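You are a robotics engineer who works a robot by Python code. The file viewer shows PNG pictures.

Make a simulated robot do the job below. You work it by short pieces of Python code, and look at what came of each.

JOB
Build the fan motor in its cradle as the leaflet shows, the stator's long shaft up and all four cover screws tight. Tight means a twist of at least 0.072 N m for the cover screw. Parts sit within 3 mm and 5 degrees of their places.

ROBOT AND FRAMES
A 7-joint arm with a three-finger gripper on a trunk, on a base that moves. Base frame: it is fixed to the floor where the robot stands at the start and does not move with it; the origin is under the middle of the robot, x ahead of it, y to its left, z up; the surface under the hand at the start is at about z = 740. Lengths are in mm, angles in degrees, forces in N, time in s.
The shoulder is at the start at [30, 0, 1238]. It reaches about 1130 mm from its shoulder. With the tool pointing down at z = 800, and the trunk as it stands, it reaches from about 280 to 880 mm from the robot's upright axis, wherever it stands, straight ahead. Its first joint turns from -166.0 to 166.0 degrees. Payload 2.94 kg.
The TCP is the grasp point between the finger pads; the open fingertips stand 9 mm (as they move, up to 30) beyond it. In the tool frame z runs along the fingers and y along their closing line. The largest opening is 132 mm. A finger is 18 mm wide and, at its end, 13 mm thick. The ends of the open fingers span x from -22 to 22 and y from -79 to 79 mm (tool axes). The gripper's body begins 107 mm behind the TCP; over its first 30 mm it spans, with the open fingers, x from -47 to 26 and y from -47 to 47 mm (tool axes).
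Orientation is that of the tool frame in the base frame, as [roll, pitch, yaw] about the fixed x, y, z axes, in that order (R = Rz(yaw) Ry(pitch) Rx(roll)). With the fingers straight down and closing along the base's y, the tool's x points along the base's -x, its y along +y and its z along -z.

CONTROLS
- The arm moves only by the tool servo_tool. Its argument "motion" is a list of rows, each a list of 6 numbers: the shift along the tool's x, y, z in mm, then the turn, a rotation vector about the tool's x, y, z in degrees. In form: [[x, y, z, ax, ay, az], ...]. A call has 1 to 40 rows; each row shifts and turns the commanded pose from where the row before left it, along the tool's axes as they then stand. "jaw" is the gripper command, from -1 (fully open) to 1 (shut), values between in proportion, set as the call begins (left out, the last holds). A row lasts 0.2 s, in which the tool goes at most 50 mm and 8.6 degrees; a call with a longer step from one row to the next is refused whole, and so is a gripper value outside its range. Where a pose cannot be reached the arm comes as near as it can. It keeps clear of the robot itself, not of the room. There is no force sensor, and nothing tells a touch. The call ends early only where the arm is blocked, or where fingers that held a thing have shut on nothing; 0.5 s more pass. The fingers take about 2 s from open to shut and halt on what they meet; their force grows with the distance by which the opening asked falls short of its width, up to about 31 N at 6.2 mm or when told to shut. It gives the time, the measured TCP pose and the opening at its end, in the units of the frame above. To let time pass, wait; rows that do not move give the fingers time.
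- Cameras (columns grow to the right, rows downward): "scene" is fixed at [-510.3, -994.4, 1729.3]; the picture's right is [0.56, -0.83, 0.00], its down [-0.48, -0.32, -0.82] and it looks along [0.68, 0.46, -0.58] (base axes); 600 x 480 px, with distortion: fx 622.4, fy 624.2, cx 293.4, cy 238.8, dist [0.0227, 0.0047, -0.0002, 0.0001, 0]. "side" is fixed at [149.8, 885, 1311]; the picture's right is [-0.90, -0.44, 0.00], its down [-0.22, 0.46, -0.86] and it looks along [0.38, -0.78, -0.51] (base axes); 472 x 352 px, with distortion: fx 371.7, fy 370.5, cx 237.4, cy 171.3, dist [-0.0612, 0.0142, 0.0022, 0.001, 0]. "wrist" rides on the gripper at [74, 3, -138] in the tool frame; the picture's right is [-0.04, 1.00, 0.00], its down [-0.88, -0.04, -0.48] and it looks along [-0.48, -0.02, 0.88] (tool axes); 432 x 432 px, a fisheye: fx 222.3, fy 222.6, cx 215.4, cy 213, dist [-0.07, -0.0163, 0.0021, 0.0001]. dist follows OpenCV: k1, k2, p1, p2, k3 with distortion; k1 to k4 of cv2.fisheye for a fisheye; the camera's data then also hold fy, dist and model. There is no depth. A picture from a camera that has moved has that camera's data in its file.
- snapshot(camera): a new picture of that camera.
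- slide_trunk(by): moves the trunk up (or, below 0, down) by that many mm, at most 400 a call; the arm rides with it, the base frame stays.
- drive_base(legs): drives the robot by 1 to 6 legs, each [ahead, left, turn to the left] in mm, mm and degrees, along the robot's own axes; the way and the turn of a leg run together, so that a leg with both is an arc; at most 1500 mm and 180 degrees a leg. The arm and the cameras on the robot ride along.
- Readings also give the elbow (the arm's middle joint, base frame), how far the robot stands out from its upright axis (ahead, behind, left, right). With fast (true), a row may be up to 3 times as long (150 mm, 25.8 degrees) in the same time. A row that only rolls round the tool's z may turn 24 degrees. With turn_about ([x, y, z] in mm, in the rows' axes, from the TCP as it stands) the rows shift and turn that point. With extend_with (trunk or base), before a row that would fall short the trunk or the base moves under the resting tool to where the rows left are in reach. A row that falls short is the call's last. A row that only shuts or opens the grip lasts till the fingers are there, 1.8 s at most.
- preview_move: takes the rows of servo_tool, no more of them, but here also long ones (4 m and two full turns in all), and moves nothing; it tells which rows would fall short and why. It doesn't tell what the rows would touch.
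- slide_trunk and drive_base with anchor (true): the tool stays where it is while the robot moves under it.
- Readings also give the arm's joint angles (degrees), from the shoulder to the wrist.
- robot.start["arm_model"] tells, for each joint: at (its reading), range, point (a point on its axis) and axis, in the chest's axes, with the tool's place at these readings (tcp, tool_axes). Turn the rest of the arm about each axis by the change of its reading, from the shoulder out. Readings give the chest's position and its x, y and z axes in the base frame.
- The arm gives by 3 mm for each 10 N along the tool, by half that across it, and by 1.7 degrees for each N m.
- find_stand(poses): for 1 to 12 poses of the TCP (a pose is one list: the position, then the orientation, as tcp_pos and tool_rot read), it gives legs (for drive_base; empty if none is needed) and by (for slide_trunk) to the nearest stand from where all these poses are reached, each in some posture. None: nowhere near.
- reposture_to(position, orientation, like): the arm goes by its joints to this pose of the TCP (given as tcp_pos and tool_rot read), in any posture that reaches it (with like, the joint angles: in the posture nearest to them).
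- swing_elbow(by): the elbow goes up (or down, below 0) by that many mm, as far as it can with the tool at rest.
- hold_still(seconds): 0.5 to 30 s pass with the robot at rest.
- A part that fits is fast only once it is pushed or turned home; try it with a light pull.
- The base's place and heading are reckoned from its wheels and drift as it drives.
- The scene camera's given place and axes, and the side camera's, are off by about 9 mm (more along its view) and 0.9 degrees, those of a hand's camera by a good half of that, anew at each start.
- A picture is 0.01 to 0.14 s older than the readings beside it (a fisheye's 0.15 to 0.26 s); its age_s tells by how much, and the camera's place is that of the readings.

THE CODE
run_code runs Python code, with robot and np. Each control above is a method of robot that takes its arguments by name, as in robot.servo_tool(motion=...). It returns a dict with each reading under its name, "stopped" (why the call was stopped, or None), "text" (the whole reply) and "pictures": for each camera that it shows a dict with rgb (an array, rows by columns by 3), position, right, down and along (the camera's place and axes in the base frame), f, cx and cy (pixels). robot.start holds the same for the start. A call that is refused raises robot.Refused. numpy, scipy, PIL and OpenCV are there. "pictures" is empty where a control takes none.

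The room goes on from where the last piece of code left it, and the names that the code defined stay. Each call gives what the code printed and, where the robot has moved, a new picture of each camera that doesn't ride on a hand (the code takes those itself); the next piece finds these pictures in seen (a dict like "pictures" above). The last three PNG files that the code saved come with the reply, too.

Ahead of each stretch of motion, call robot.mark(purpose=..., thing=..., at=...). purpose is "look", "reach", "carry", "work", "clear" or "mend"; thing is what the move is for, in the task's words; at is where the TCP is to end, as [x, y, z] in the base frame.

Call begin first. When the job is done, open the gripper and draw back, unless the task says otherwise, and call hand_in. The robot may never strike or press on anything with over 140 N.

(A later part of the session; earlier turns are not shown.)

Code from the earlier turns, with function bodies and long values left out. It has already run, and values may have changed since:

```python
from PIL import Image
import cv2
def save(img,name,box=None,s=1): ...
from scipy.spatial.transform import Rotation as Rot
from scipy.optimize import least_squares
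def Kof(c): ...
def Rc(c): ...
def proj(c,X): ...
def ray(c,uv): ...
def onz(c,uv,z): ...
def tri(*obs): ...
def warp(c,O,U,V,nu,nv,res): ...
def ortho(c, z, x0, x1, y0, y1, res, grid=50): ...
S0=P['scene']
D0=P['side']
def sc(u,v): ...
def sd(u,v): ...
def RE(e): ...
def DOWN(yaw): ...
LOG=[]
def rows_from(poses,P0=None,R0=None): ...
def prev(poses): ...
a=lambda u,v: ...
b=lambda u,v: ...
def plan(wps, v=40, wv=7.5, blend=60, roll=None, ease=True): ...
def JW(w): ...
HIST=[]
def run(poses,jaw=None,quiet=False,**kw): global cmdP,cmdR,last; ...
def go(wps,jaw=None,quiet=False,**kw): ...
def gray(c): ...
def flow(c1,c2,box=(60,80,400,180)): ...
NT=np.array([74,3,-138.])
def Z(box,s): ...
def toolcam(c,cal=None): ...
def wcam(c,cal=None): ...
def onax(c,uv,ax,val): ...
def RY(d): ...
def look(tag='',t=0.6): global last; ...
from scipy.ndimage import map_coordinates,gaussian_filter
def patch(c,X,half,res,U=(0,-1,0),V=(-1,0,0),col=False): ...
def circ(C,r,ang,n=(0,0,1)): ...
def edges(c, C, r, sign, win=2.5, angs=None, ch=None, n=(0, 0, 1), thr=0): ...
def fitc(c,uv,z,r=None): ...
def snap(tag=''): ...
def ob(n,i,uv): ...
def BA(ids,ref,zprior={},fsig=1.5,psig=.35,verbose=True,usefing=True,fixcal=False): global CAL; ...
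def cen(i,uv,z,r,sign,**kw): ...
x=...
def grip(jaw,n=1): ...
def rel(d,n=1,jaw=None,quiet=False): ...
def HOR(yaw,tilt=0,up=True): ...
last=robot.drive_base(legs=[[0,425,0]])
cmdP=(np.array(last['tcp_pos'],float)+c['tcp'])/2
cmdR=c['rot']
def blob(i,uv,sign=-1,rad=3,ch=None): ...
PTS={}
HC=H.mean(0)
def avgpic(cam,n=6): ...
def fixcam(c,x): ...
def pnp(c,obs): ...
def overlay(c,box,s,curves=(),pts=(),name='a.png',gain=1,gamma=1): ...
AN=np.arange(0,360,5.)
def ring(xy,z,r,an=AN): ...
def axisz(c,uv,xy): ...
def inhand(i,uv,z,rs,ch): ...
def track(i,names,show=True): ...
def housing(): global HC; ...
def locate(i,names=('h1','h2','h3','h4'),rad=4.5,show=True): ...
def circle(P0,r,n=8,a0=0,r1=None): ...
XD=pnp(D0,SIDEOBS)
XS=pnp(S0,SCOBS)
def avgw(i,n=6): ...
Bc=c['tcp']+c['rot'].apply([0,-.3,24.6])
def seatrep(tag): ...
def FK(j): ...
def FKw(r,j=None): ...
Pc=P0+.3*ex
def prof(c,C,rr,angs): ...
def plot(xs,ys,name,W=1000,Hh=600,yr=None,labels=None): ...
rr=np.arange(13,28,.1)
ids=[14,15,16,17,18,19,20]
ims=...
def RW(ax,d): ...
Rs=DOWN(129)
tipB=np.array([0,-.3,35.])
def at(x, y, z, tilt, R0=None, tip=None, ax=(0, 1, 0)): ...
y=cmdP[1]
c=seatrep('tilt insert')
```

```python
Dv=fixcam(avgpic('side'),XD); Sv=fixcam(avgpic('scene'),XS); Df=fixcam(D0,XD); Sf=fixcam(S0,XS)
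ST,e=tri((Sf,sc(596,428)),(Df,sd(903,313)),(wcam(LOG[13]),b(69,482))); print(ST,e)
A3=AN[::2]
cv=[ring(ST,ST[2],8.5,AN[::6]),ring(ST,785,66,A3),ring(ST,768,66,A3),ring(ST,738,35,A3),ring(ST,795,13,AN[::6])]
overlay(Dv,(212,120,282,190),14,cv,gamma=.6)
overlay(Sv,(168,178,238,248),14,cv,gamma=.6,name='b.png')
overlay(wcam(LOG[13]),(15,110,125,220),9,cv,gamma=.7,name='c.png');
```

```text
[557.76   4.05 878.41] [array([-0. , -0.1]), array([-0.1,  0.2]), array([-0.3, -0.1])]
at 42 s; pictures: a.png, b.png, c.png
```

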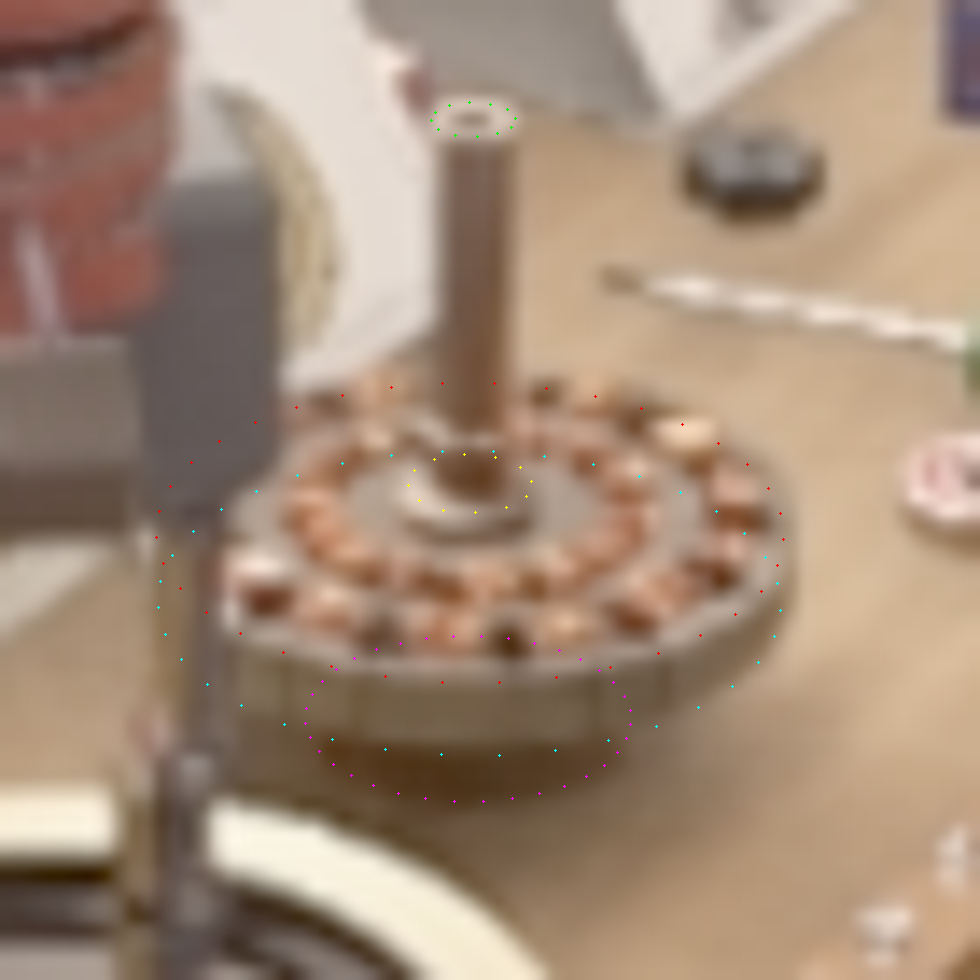

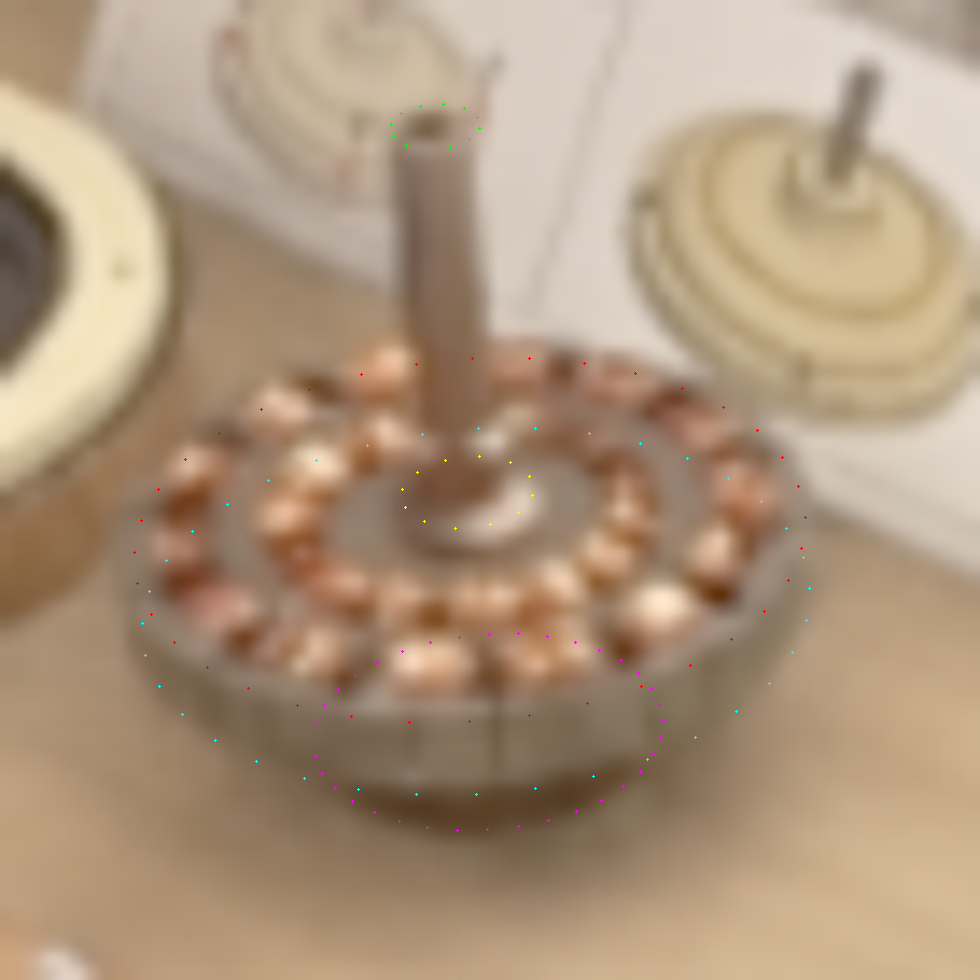

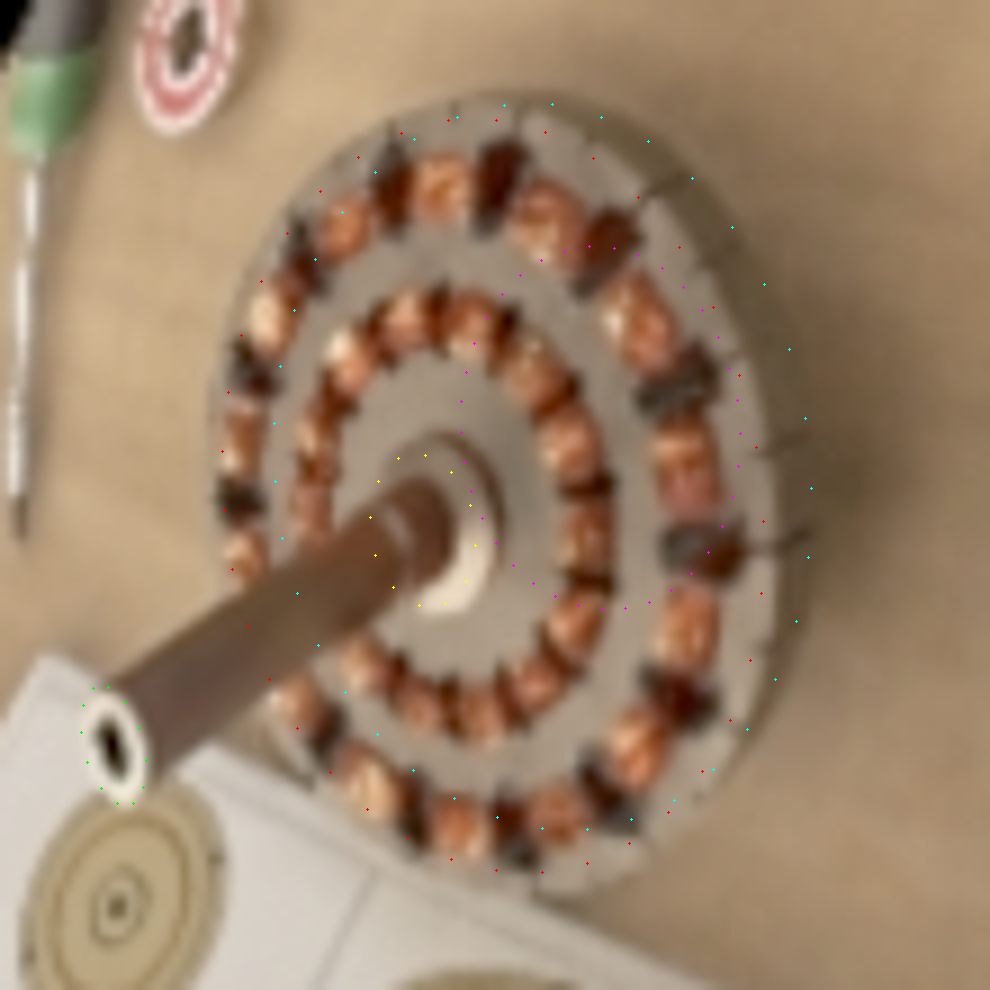

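```python
robot.mark(purpose='clear',thing='blue bearing',at=[HC[0],HC[1],790.7])
run([at(550.2,y,786.5,0),at(550.1,y,789.2,0)])
grip(JW(44))
c=seatrep('released'); avgw(c['id'])
print(inhand(c['id'],b(537,490),24.6,[(14.5,1),(10.5,-1)],(1,0,0)).ravel())
overlay(wcam(c),(170,145,260,235),11,gamma=.6)
Dv=fixcam(avgpic('side'),XD)
cv=[ring(HC,756,17.7,AN[::3]),ring(HC,756,23,AN[::3]),ring(HC,766,17.5,AN[::3])]
u=proj(Dv,Bc).astype(int); overlay(Dv,(u[0]-22,u[1]-20,u[0]+22,u[1]+20),22,cv,name='b.png',gamma=.6);
```

```text
t 42.5 n 2 tcp [549.6, 211.6, 790.2] [-179.8, 0.0, 129.0] err [-0.5   1.27  1.  ] [-0.13  0.16 -0.  ] w 34.3 j [0.4, 33.4, 41.4, 87.5, 0.4, 17.6, 49.7]  
t 43.3 n 1 tcp [549.7, 212.9, 790.9] [-179.7, 0.0, 129.0] err [-0.4   2.57  1.7 ] [-0.19  0.23 -0.  ] w 43.9 j [0.4, 33.3, 41.5, 87.6, 0.0, 17.5, 50.1]  
snap 22 released [548.82 212.83 790.55] [-179.9    -0.12  129.06] read ([550.1, 213.2, 790.8], [-179.9, -0.1, 129.3]) w 43.9
loc 22 [548.78 212.07 790.72] corr [-0.68 -0.94  0.04 -0.01 -0.01  0.07] -cmd [-1.32  1.74  1.52] res [-0.03 -0.06 -0.1   0.04 -0.03  0.    0.15  0.05]
seat in tool [-0.18  0.58 34.72]
[ 3.41  0.19 14.07  3.24  0.33  9.95]
at 44 s; pictures: scene, side, a.png, b.png
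```

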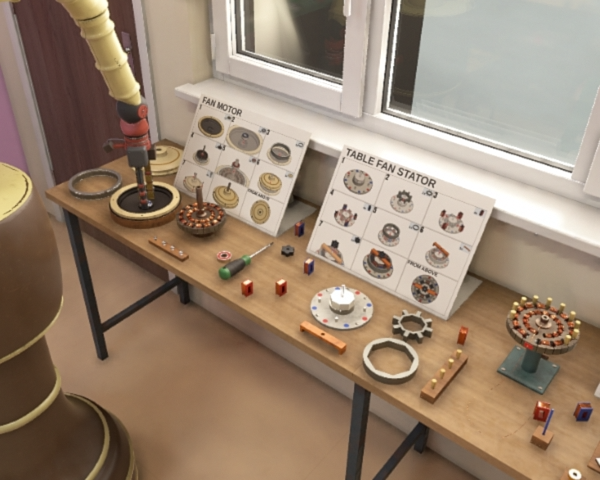

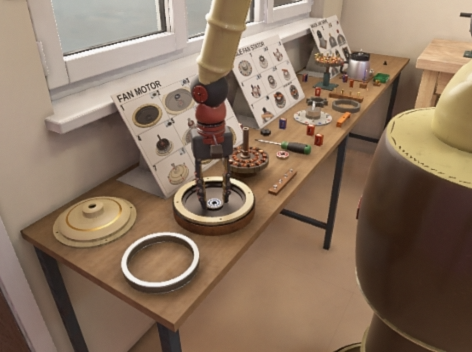

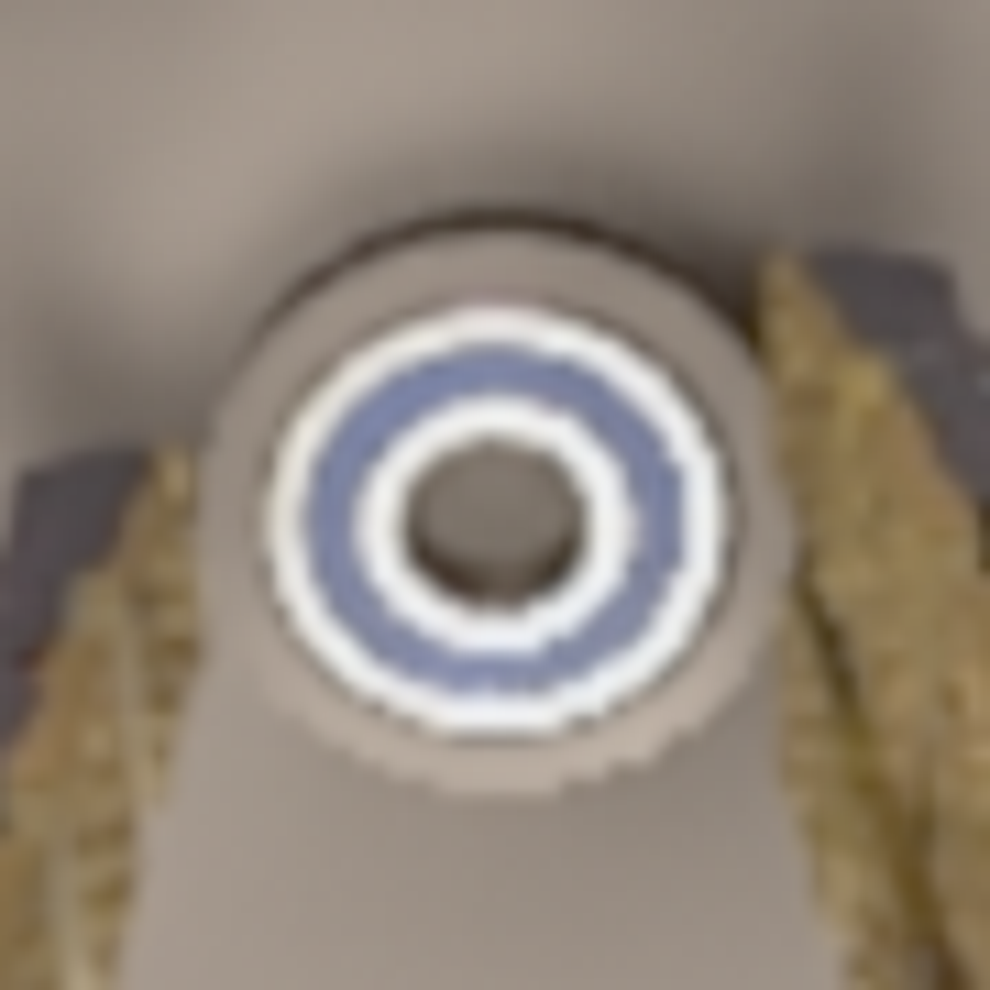

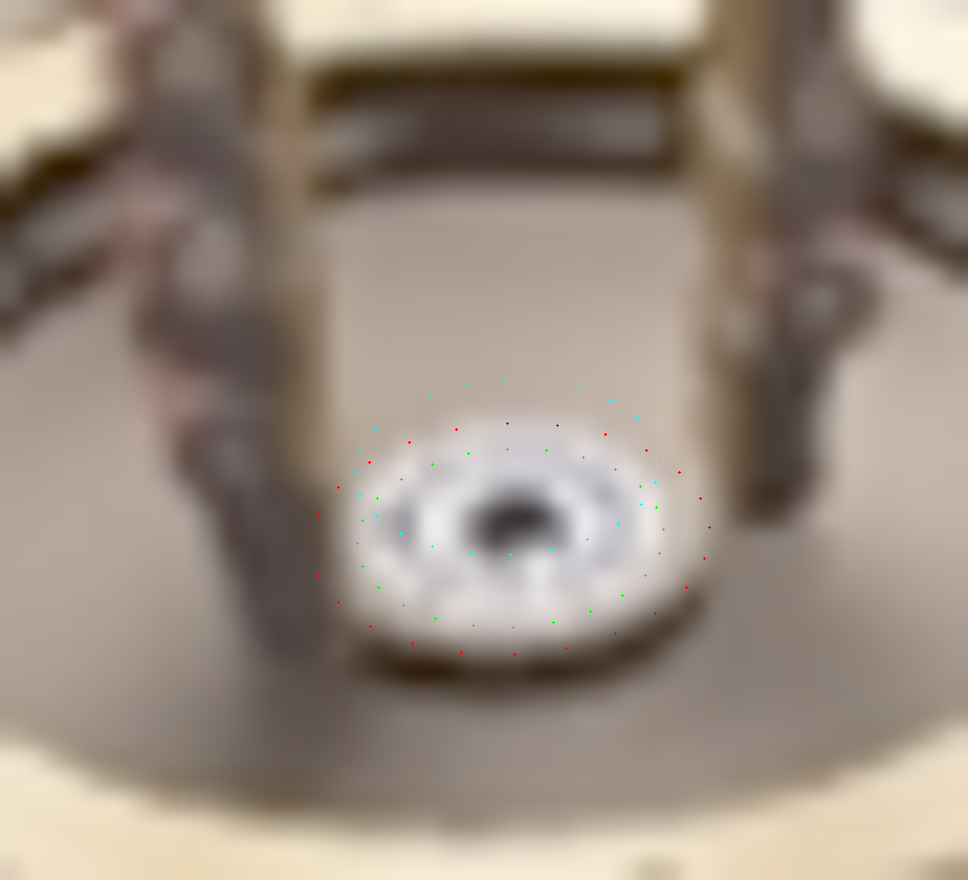

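```python
def bearz(c,z0=758):
    w=wcam(c); C=np.array([HC[0],HC[1],z0]); o=[]
    for r,sg in ((14.7,1),(10.5,-1)):
        p,e=fitc(w,edges(w,C,r,sg,win=2,ch=(1,0,0)),z0); o.append((p,axisz(w,proj(w,[p[0],p[1],z0]),HC)))
    return o
print(bearz(c), axisz(Dv,blob(Dv,proj(Dv,[HC[0],HC[1],758]),rad=3),HC))
robot.mark(purpose='work',thing='blue bearing',at=[HC[0],HC[1],787])
run([at(549.8,y,793,0),at(549.8,y,794,0),at(549.8,y,794,0),at(549.8,y,794,0)],jaw=JW(16))
run([at(549.8,y,z,0) for z in (790,786,782,778,775)])
c=seatrep('press blue'); print(last['chest position'],last['chest axes'][0]); avgw(c['id'])
overlay(wcam(c),(170,145,260,235),11,gamma=.6);
```

```text
[(array([548.76, 212.09,  14.75]), (np.float64(757.7000000000131), np.float64(0.6319968164357669))), (array([548.99, 212.03,  10.44]), (np.float64(758.2000000000132), np.float64(0.4596120498844309)))] (np.float64(757.5000000000131), np.float64(0.15329698015883528))
t 44.7 n 4 tcp [548.1, 212.1, 794.1] [-179.8, -0.1, 129.3] err [-1.7   1.77  0.1 ] [-0.05  0.22  0.3 ] w 15.7 j [0.4, 32.8, 41.4, 87.9, -0.1, 17.8, 50.2]  
t 46.0 n 5 tcp [549.3, 213.2, 790.1] [-179.8, -0.1, 129.3] err [-0.5   2.87 15.1 ] [-0.05  0.22  0.3 ] w 15.7 j [0.3, 34.3, 41.2, 86.5, 0.1, 18.1, 50.0]  
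snap 23 press blue [550.61 213.16 788.31] [-179.85   -0.07  129.06] read ([549.5, 213.3, 790.1], [-179.7, -0.1, 129.1]) w 15.7
loc 23 [550.11 213.19 789.54] corr [ 0.06 -0.04  0.33 -0.02 -0.01  0.07] -cmd [ 0.31  2.86 14.54] res [ 0.02 -0.   -0.04  0.03  0.01 -0.09  0.04  0.09]
seat in tool [-0.17 -1.13 33.54]
[2.5, 219.7, 1236.7] [1.0, -0.0066, -0.0005]
at 47 s; pictures: scene, side, a.png
```

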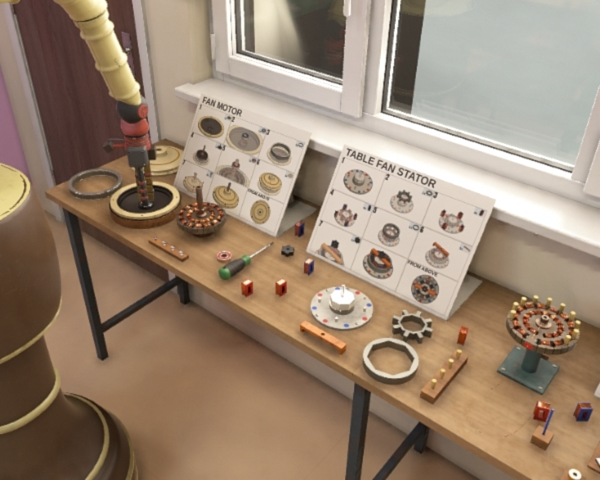

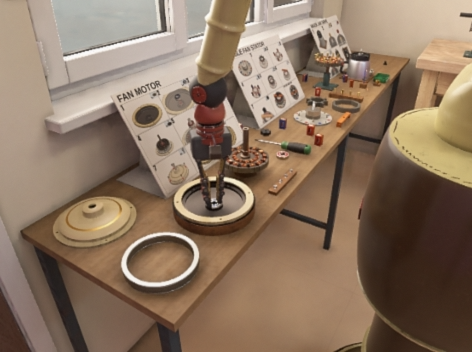

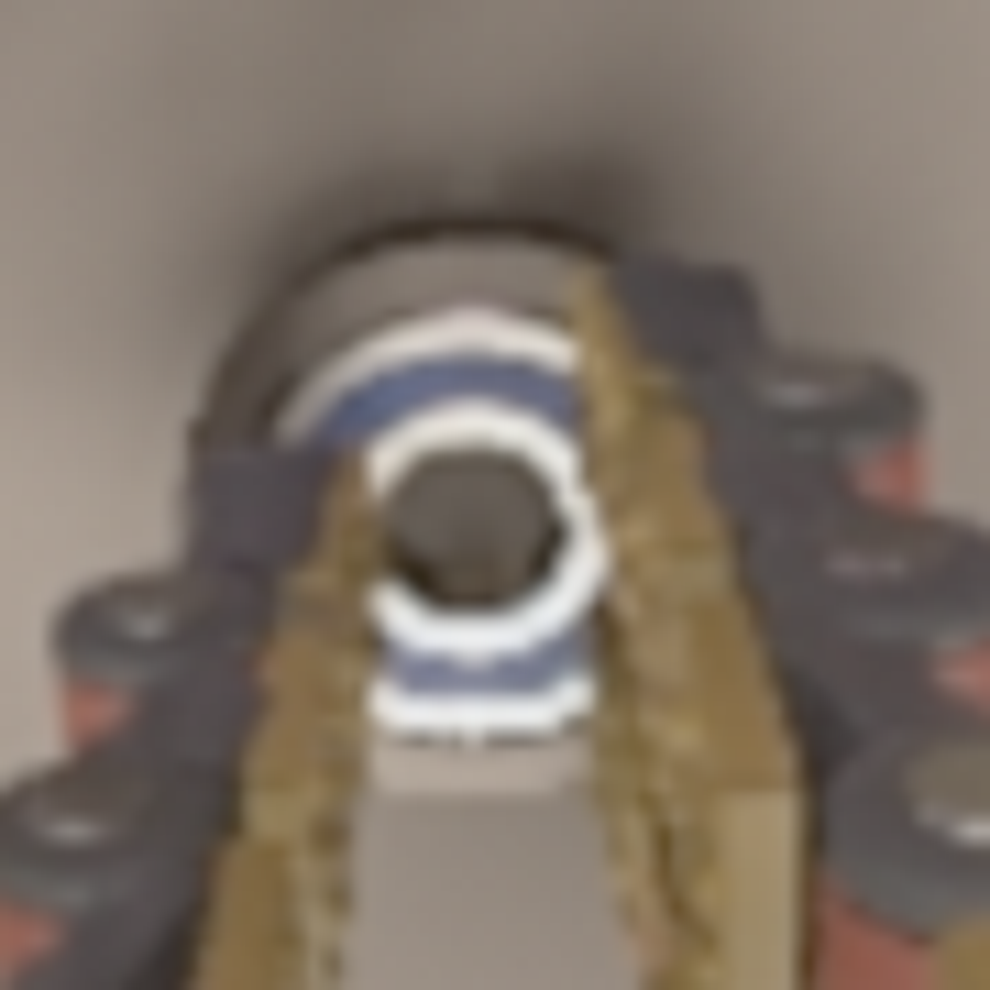

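```python
Dv=fixcam(avgpic('side'),XD); Sv=fixcam(avgpic('scene'),XS)
def T2W(c,X): return c['tcp']+c['rot'].apply(np.array(X,float))
def rect(x0,x1,y0,y1,z,n=8):
    t=np.linspace(0,1,n)[:,None]; P=np.array([[x0,y0,z],[x1,y0,z],[x1,y1,z],[x0,y1,z],[x0,y0,z]],float)
    return np.vstack([P[k]*(1-t)+P[k+1]*t for k in range(4)])
def tips(c,z,w=None):
    w=c['w'] if w is None else w
    return T2W(c,np.vstack([rect(-9,9,-w/2,-w/2-13,z),rect(4,22,w/2,w/2+13,z),rect(-4,-22,w/2,w/2+13,z)]))
cv=[tips(c,28.5),T2W(c,rect(-47,26,-47,47,-107,20)),ring(HC,756,22.6,AN[::3])]
u=proj(Dv,Bc).astype(int); overlay(Dv,(u[0]-35,u[1]-70,u[0]+35,u[1]+20),12,cv,[T2W(c,NT)],name='a.png',gamma=.6)
u=proj(Sv,Bc).astype(int); overlay(Sv,(u[0]-45,u[1]-100,u[0]+35,u[1]+20),10,cv,[T2W(c,NT),T2W(c,[0,0,-268])],name='b.png',gamma=.6)
# ring
def fit3(obs,x0,tilt=False):
    # obs: list of (cam, uv points, index of radius, dz); x0: cx,cy,cz,r...
    def f(x):
        r=[]
        n=np.array([x[-2],x[-1],1]) if tilt else np.array([0,0,1.]); n=n/np.linalg.norm(n)
        for cam,uv,k,dz in obs:
            d=ray(cam,uv); p=np.array(cam['position']); C=x[:3]+n*dz; t=((C-p)@n)/(d@n); X=p+d*t[:,None]; v=X-C; rr=np.linalg.norm(v,axis=1)
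            Y=C+v/rr[:,None]*x[3+k]; tg=proj(cam,Y+np.cross(n,v)/rr[:,None]*.1)-proj(cam,Y); tg/=np.linalg.norm(tg,axis=1)[:,None]; e=proj(cam,Y)-uv
            r.append(e[:,0]*tg[:,1]-e[:,1]*tg[:,0])
        return np.concatenate(r)
    s=least_squares(f,np.r_[x0,[0,0]] if tilt else np.array(x0,float),loss='soft_l1',f_scale=.3); return s.x,np.median(np.abs(s.fun))
RC=tri((Df,sd(562,838)),(Sf,sc(180,408)))[0]; print(RC)
for it in range(2):
    w13,w14=wcam(LOG[13]),wcam(LOG[14]); ro,ri=(80,70) if it==0 else x[3:5]
    obs=[(Df,edges(Df,RC,ro,-1,win=5),0,0),(Df,edges(Df,RC,ri,1,win=5),1,0),(w13,edges(w13,RC,ro,-1,win=4,ch=(-1,0,1),angs=np.arange(90,200,4)),0,0),(w13,edges(w13,RC,ri,1,win=4,ch=(-1,0,1),angs=np.arange(170,270,4)),1,0),(w14,edges(w14,RC,ri,1,win=4,ch=(0,0,1),angs=np.arange(230,345,3)),1,0),(w14,edges(w14,RC,ro,-1,win=3,ch=(0,0,1),angs=np.arange(230,370,3)),0,0)]
    x,e=fit3(obs,np.r_[RC,ro,ri]); RC=x[:3]; print(x,e)
cv=[ring(RC,RC[2],x[3]),ring(RC,RC[2],x[4]),ring(RC,738,x[3])]
save(np.hstack([overlay(Df,(115,225,205,300),8,cv,name=None),overlay(w14,(265,0,415,150),4,cv,name=None)]),'c.png')
```

```text
[555.33 435.1  752.69]
[555.17 434.07 756.93  80.41  69.72] 0.17323053309352818
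[554.98 433.76 757.99  80.55  69.83] 0.14541139187449023
at 47 s; pictures: a.png, b.png, c.png
```

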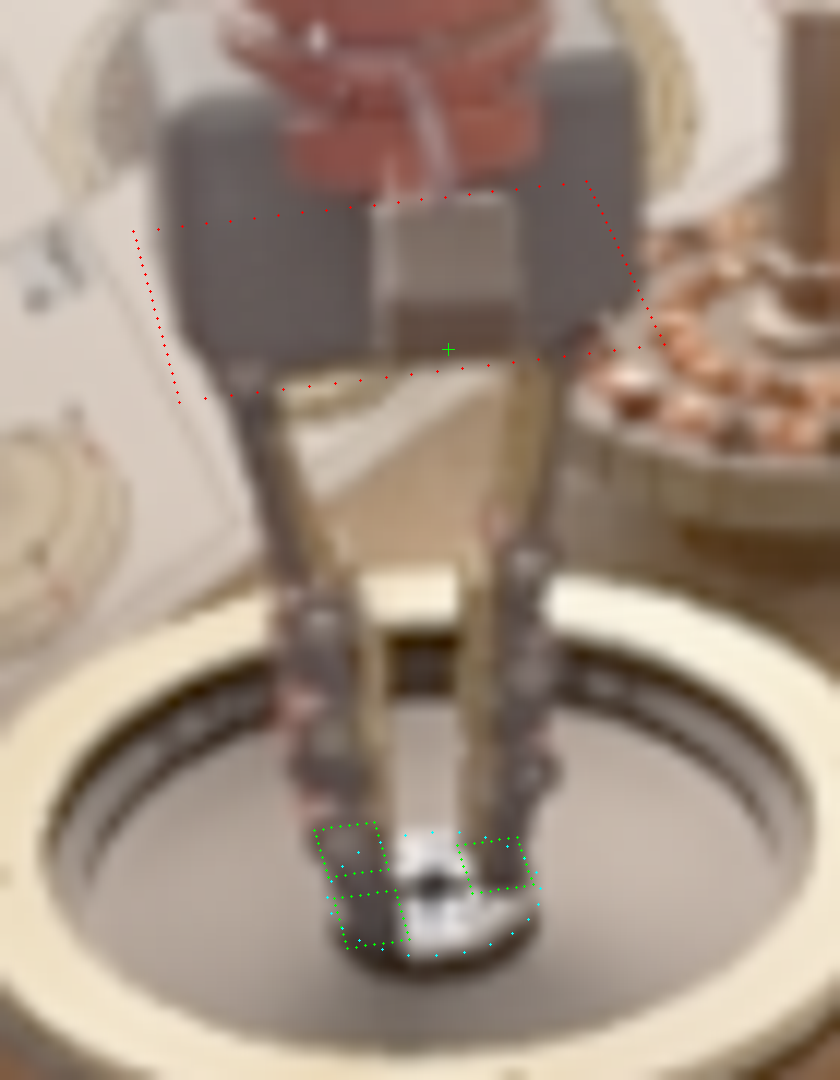

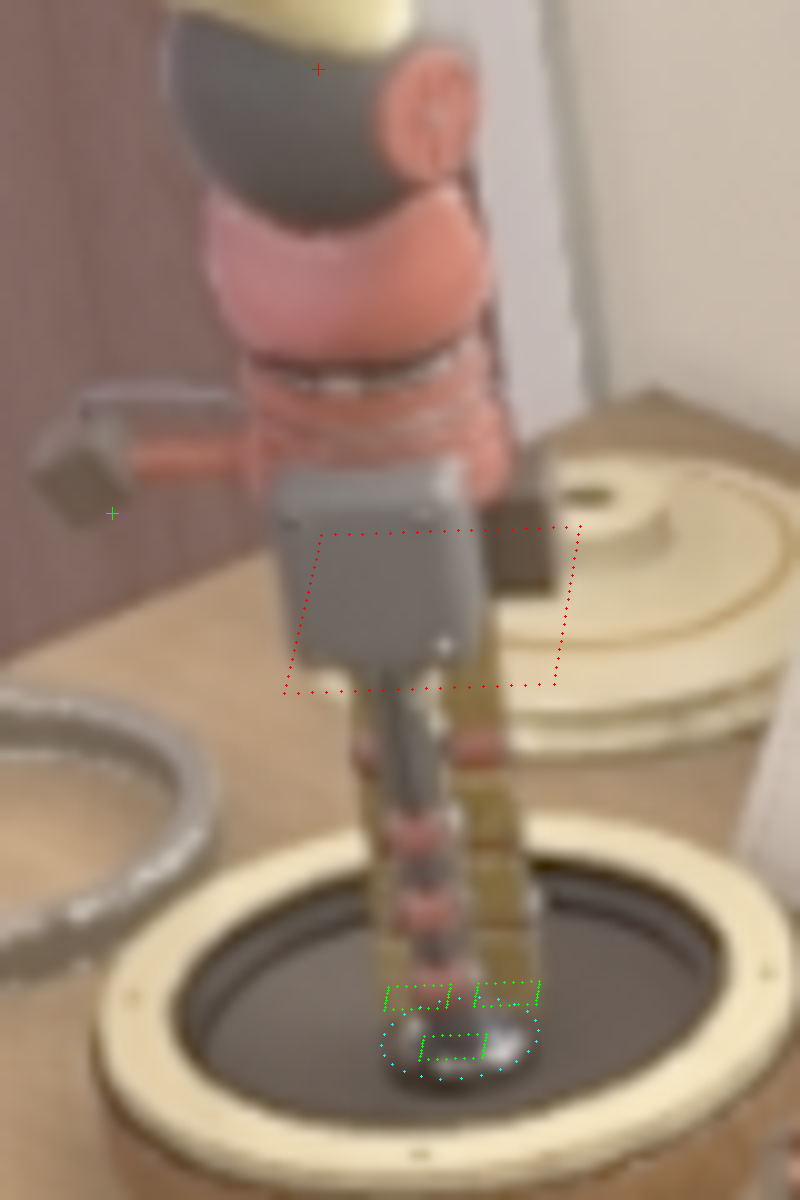

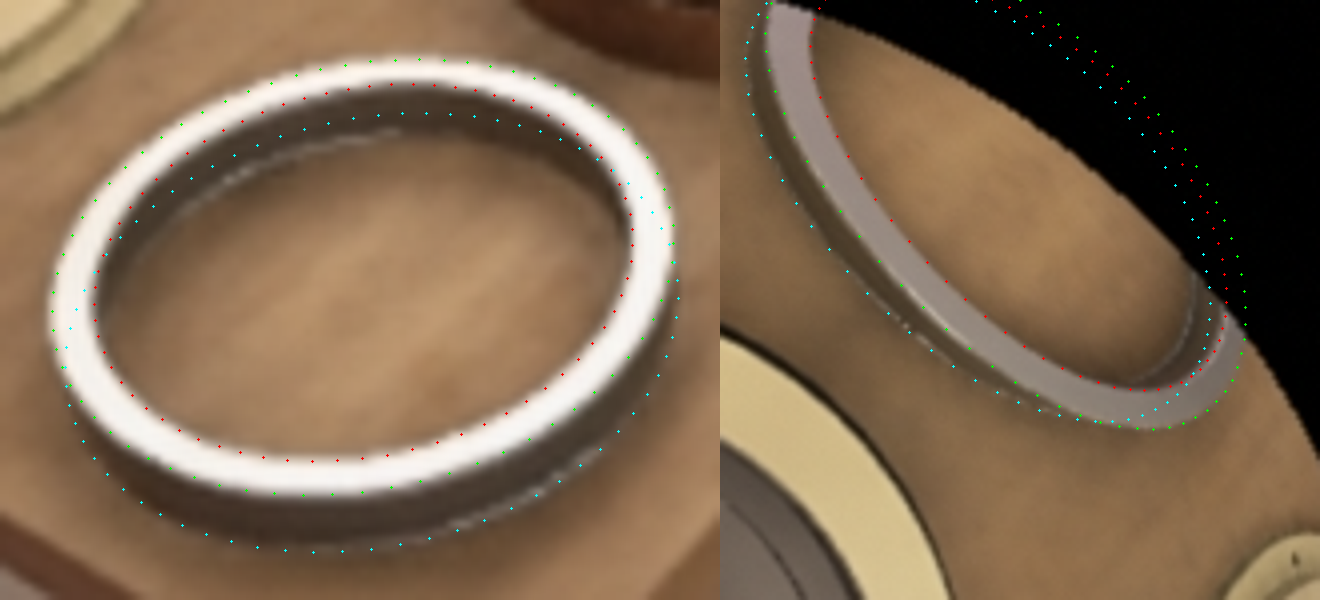

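```python
RING=RC.copy()
robot.mark(purpose='reach',thing='rotor ring',at=[554,433,800])
go([([549.8,213,850],Rs),([554,430,850],Rs),([554,430.5,799.5],Rs)],jaw=JW(100),v=[30,45,25],blend=35)
c=look('over ring'); 
overlay(wcam(c),(0,0,432,432),2.5,[ring(RC,758,80.3),ring(RC,758,70)],[PTS[n] for n in ('h1','h2','h3','h4','s1','c1','ctop')]);
```

```text
t 49.3 n 11 tcp [550.3, 432.7, 800.7] [-179.9, -0.2, 129.2] err [-3.7  2.2  1.2] [0.09 0.2  0.2 ] w 100.5 j [-22.6, 36.2, 38.5, 82.5, 0.6, 22.7, 72.5]  
snap 24 over ring [549.73 432.86 800.75] [179.99  -0.27 129.18] read ([550.6, 432.6, 800.6], [-179.9, -0.2, 129.2]) w 100.5
at 50 s; pictures: scene, side, a.png
```

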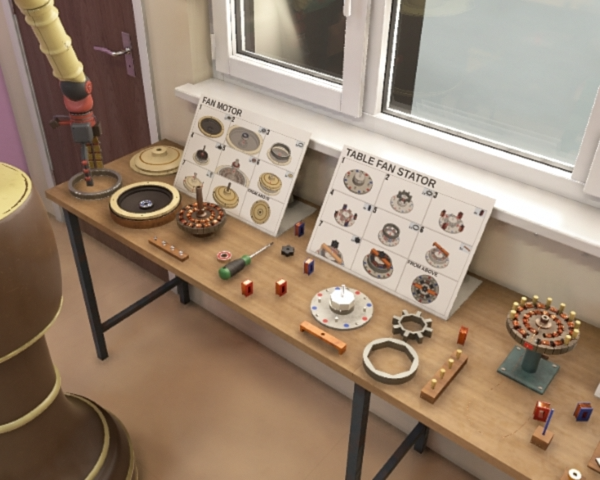

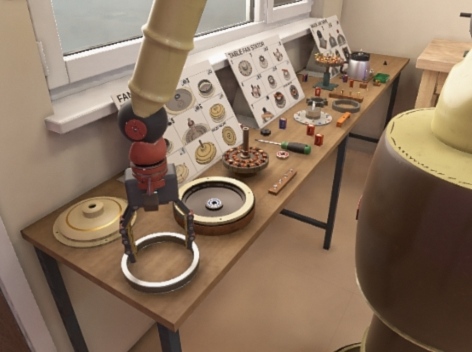

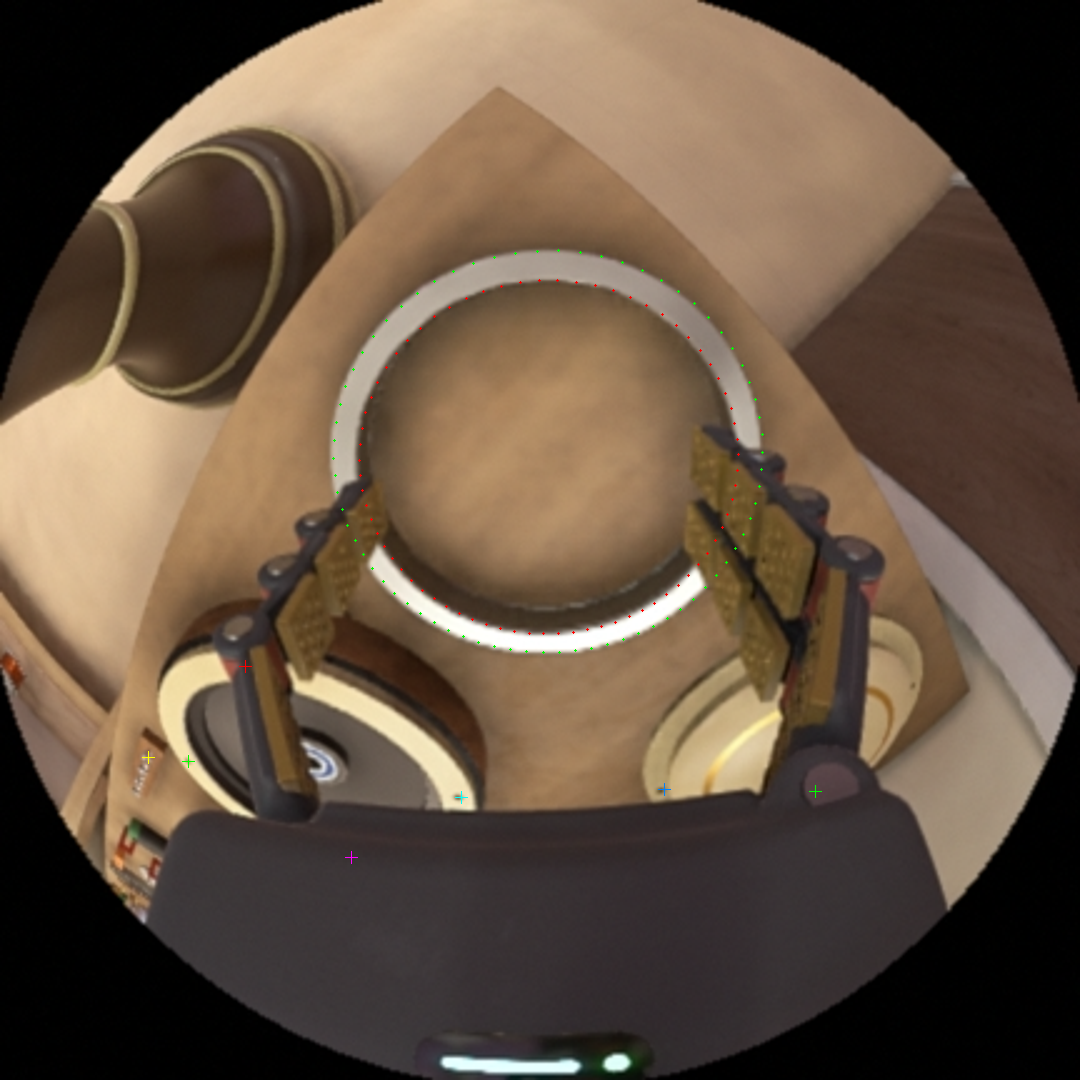

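```python
c=LOG[24]; c['tcp']=(c['tcp0']+c['read'][0])/2; w24=wcam(c)
an=np.r_[np.arange(62,205,3),np.arange(255,355,3)]
obs=[(w24,edges(w24,RC,80.3,-1,win=3,ch=(0,0,1),angs=an),0,0),(w24,edges(w24,RC,70,1,win=3,ch=(0,0,1),angs=an),1,0)]+obs
x,e=fit3(obs,np.r_[RC,80,70]); print(x,e); RC=x[:3]
tgt=RC-1.5*Rs.apply([0,1,0]); tgt[2]=761.5
d=tgt-c['tcp']; print(d)
robot.mark(purpose='reach',thing='rotor ring',at=list(tgt))
p=cmdP+d
run([(p+[0,0,z],Rs) for z in (30,18,8,3,0)])
c=look('in ring'); print(last['chest position'],last['chest axes'][0],HIST[-2][2]['chest position'],HIST[-2][2]['chest axes'][0])
def ringtool(c,z0,C0=(0,1.5),tilt=False,rs=(80.3,70)):
    T=toolcam(c); an=np.r_[np.arange(-60,50,3),np.arange(150,222,3)]; C=np.array([C0[0],C0[1],z0])
    for it in range(3):
        E=[edges(T,C,rs[0],-1,win=3,ch=(0,0,1),angs=an),edges(T,C,rs[1],1,win=3,ch=(0,0,1),angs=an)]
        x,e=fit3([(T,E[0],0,0),(T,E[1],1,0)],np.r_[C,rs],tilt); k=sum(rs)/(x[3]+x[4]); C=T['position']+(x[:3]-T['position'])*k
    return C,x[3:5]*k,np.degrees(x[5:]),e
print(ringtool(LOG[24],42,(-2,4.5),True),ringtool(c,4,tilt=True))
save(c['rgb'],'a.png',None,2.5)
```

```text
[554.57 433.25 758.53  80.27  69.81] 0.21277867374496293
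[  3.24  -0.42 -39.18]
t 51.2 n 5 tcp [554.3, 431.3, 762.6] [-180.0, -0.2, 129.2] err [-2.94  1.22  2.28] [0.16 0.13 0.2 ] w 100.5 j [-22.4, 41.0, 39.0, 79.1, 0.6, 20.6, 72.3]  
snap 25 in ring [554.01 432.5  762.  ] [179.99  -0.16 128.99] read ([554.4, 431.4, 762.5], [-180.0, -0.2, 129.2]) w 100.8
[6.3, 221.5, 1237.3] [1.0, -0.0066, -0.0047] [6.6, 221.8, 1237.3] [1.0, -0.0065, -0.0049]
(array([-2.64,  3.51, 42.93]), array([80.32, 69.98]), array([-0.84, -0.18]), np.float64(0.13085643830711166)) (array([0.25, 1.6 , 3.34]), array([80.35, 69.95]), array([-0.69, -0.3 ]), np.float64(0.13584021621076287))
at 52 s; pictures: scene, side, a.png
```

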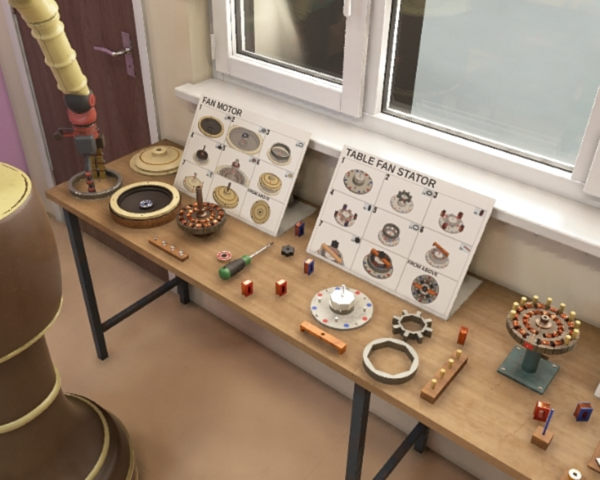

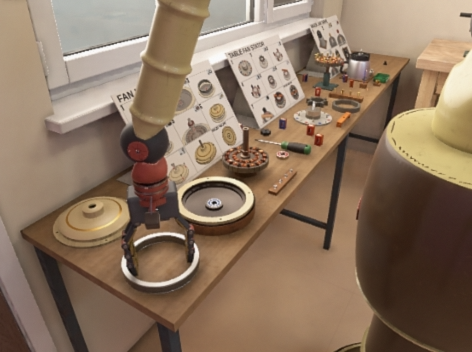

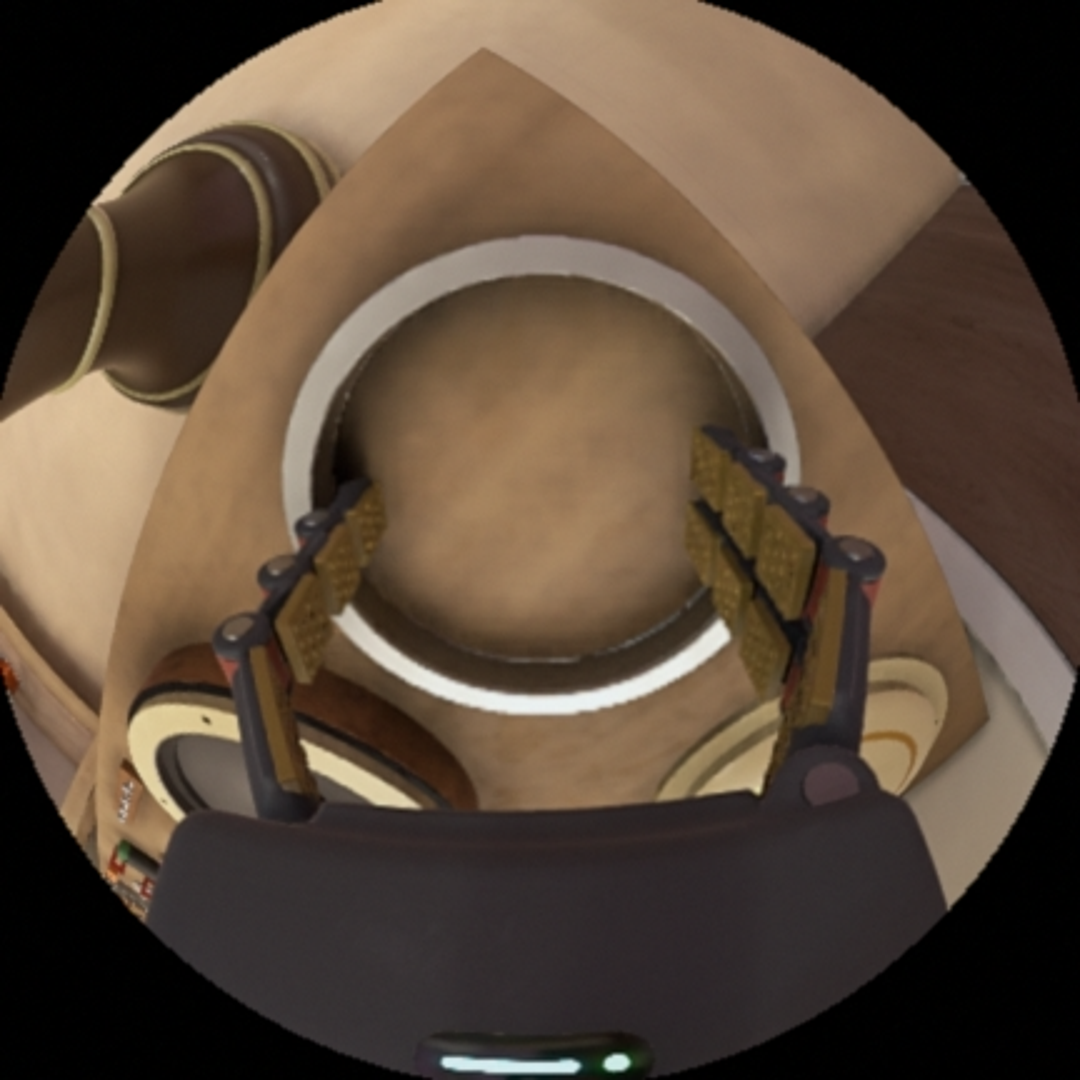

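```python
grip(JW(122))
c=snap('ring spread'); print(ringtool(c,4,tilt=True))
if last['gripper_width']<119:
    robot.mark(purpose='carry',thing='rotor ring',at=[554,432,780])
    run([(cmdP+[0,0,z],Rs) for z in (4,10,18)])
    c=look('ring lifted',.5); print(ringtool(c,4,tilt=True)); print(last['chest position'],last['chest axes'][0])
save(c['rgb'],'a.png',None,2.5)
```

```text
t 53.0 n 1 tcp [553.4, 431.0, 759.7] [-179.8, -0.2, 129.1] err [-3.84  0.92 -0.62] [0.03 0.28 0.1 ] w 121.4 j [-22.4, 41.1, 39.0, 79.0, 0.4, 20.8, 72.5]  
snap 26 ring spread [554.44 431.62 760.12] [-179.95   -0.06  129.08] read ([553.4, 431.0, 759.7], [-179.8, -0.2, 129.1]) w 121.4
(array([0.09, 3.03, 2.12]), array([80.3, 70. ]), array([-0.61, -0.21]), np.float64(0.12556411445776644))
at 53 s; pictures: scene, side, a.png
```

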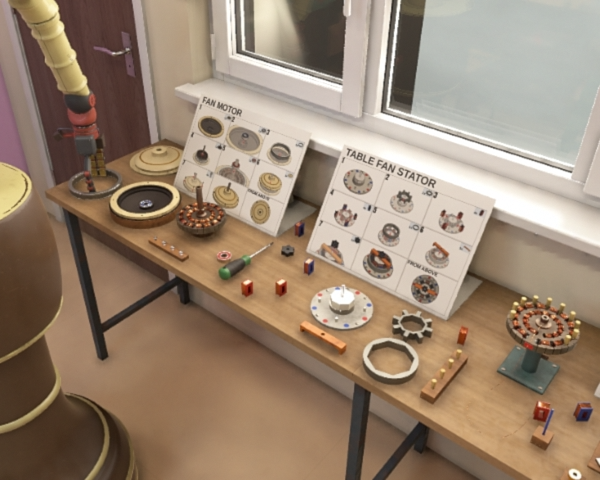

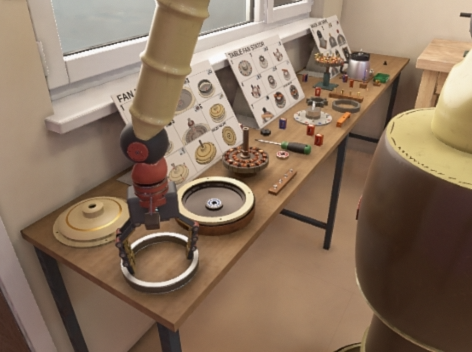

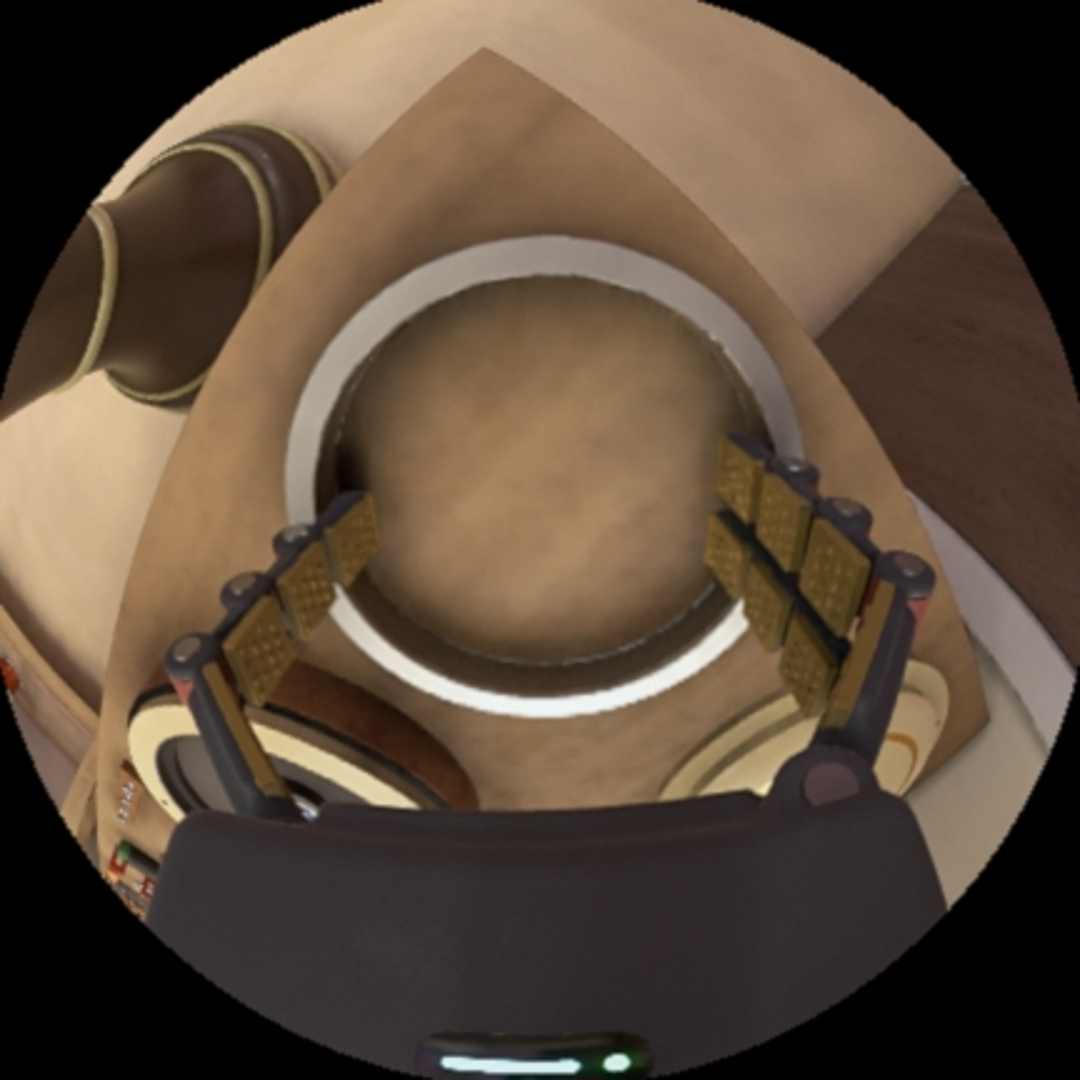

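```python
ex,ey=Rs.apply([1,0,0]),Rs.apply([0,1,0])
p0=cmdP.copy(); p=p0+.09*ex+(3.03-73.4)*ey; p[2]=774.5
robot.mark(purpose='mend',thing='rotor ring',at=list(p))
up=lambda q,z:np.array([q[0],q[1],z])
run([(up(p0,772),Rs),(up(p0,795),Rs),(up(p0*.8+p*.2,806),Rs),(up(p0*.45+p*.55,808),Rs),(up(p0*.12+p*.88,804),Rs),(up(p,795),Rs),(up(p,784),Rs),(up(p,777),Rs),(p,Rs)],jaw=JW(36))
c=look('ring wall',.5)
def ringtool(c,z0,C0=(0,1.5),tilt=False,rs=(80.3,70),an=None,n=(0,0,1),win=3):
    T=toolcam(c); an=np.r_[np.arange(-60,50,3),np.arange(150,222,3)] if an is None else an; C=np.array([C0[0],C0[1],z0])
    for it in range(4):
        E=[edges(T,C,rs[0],-1,win=win,ch=(-.6,0,1),angs=an,n=n,thr=2),edges(T,C,rs[1],1,win=win,ch=(-.6,0,1),angs=an,n=n,thr=2)]
        x,e=fit3([(T,E[0],0,0),(T,E[1],1,0)],np.r_[C,rs],tilt); k=sum(rs)/(x[3]+x[4]); C=T['position']+(x[:3]-T['position'])*k
        if tilt: n=(x[5],x[6],1)
    return C,x[3:5]*k,np.degrees(x[5:]),e
AR=np.arange(-62,110,3.)
print(ringtool(c,16,(0,73.4),True,an=AR))
save(c['rgb'],'a.png',None,2.5)
```

```text
t 55.3 n 9 tcp [501.0, 387.5, 774.5] [180.0, -0.1, 129.1] err [-1.49  1.64  0.  ] [0.08 0.06 0.1 ] w 35.7 j [-19.9, 33.3, 43.6, 88.5, 0.8, 14.5, 69.6]  
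snap 27 ring wall [502.12 387.77 774.79] [179.94  -0.24 129.02] read ([500.9, 387.6, 774.6], [180.0, -0.1, 129.1]) w 35.7
(array([ 1.06, 73.02, 16.23]), array([80.43, 69.87]), array([-1.01, -0.04]), np.float64(0.131776702794541))
at 56 s; pictures: scene, side, a.png
```

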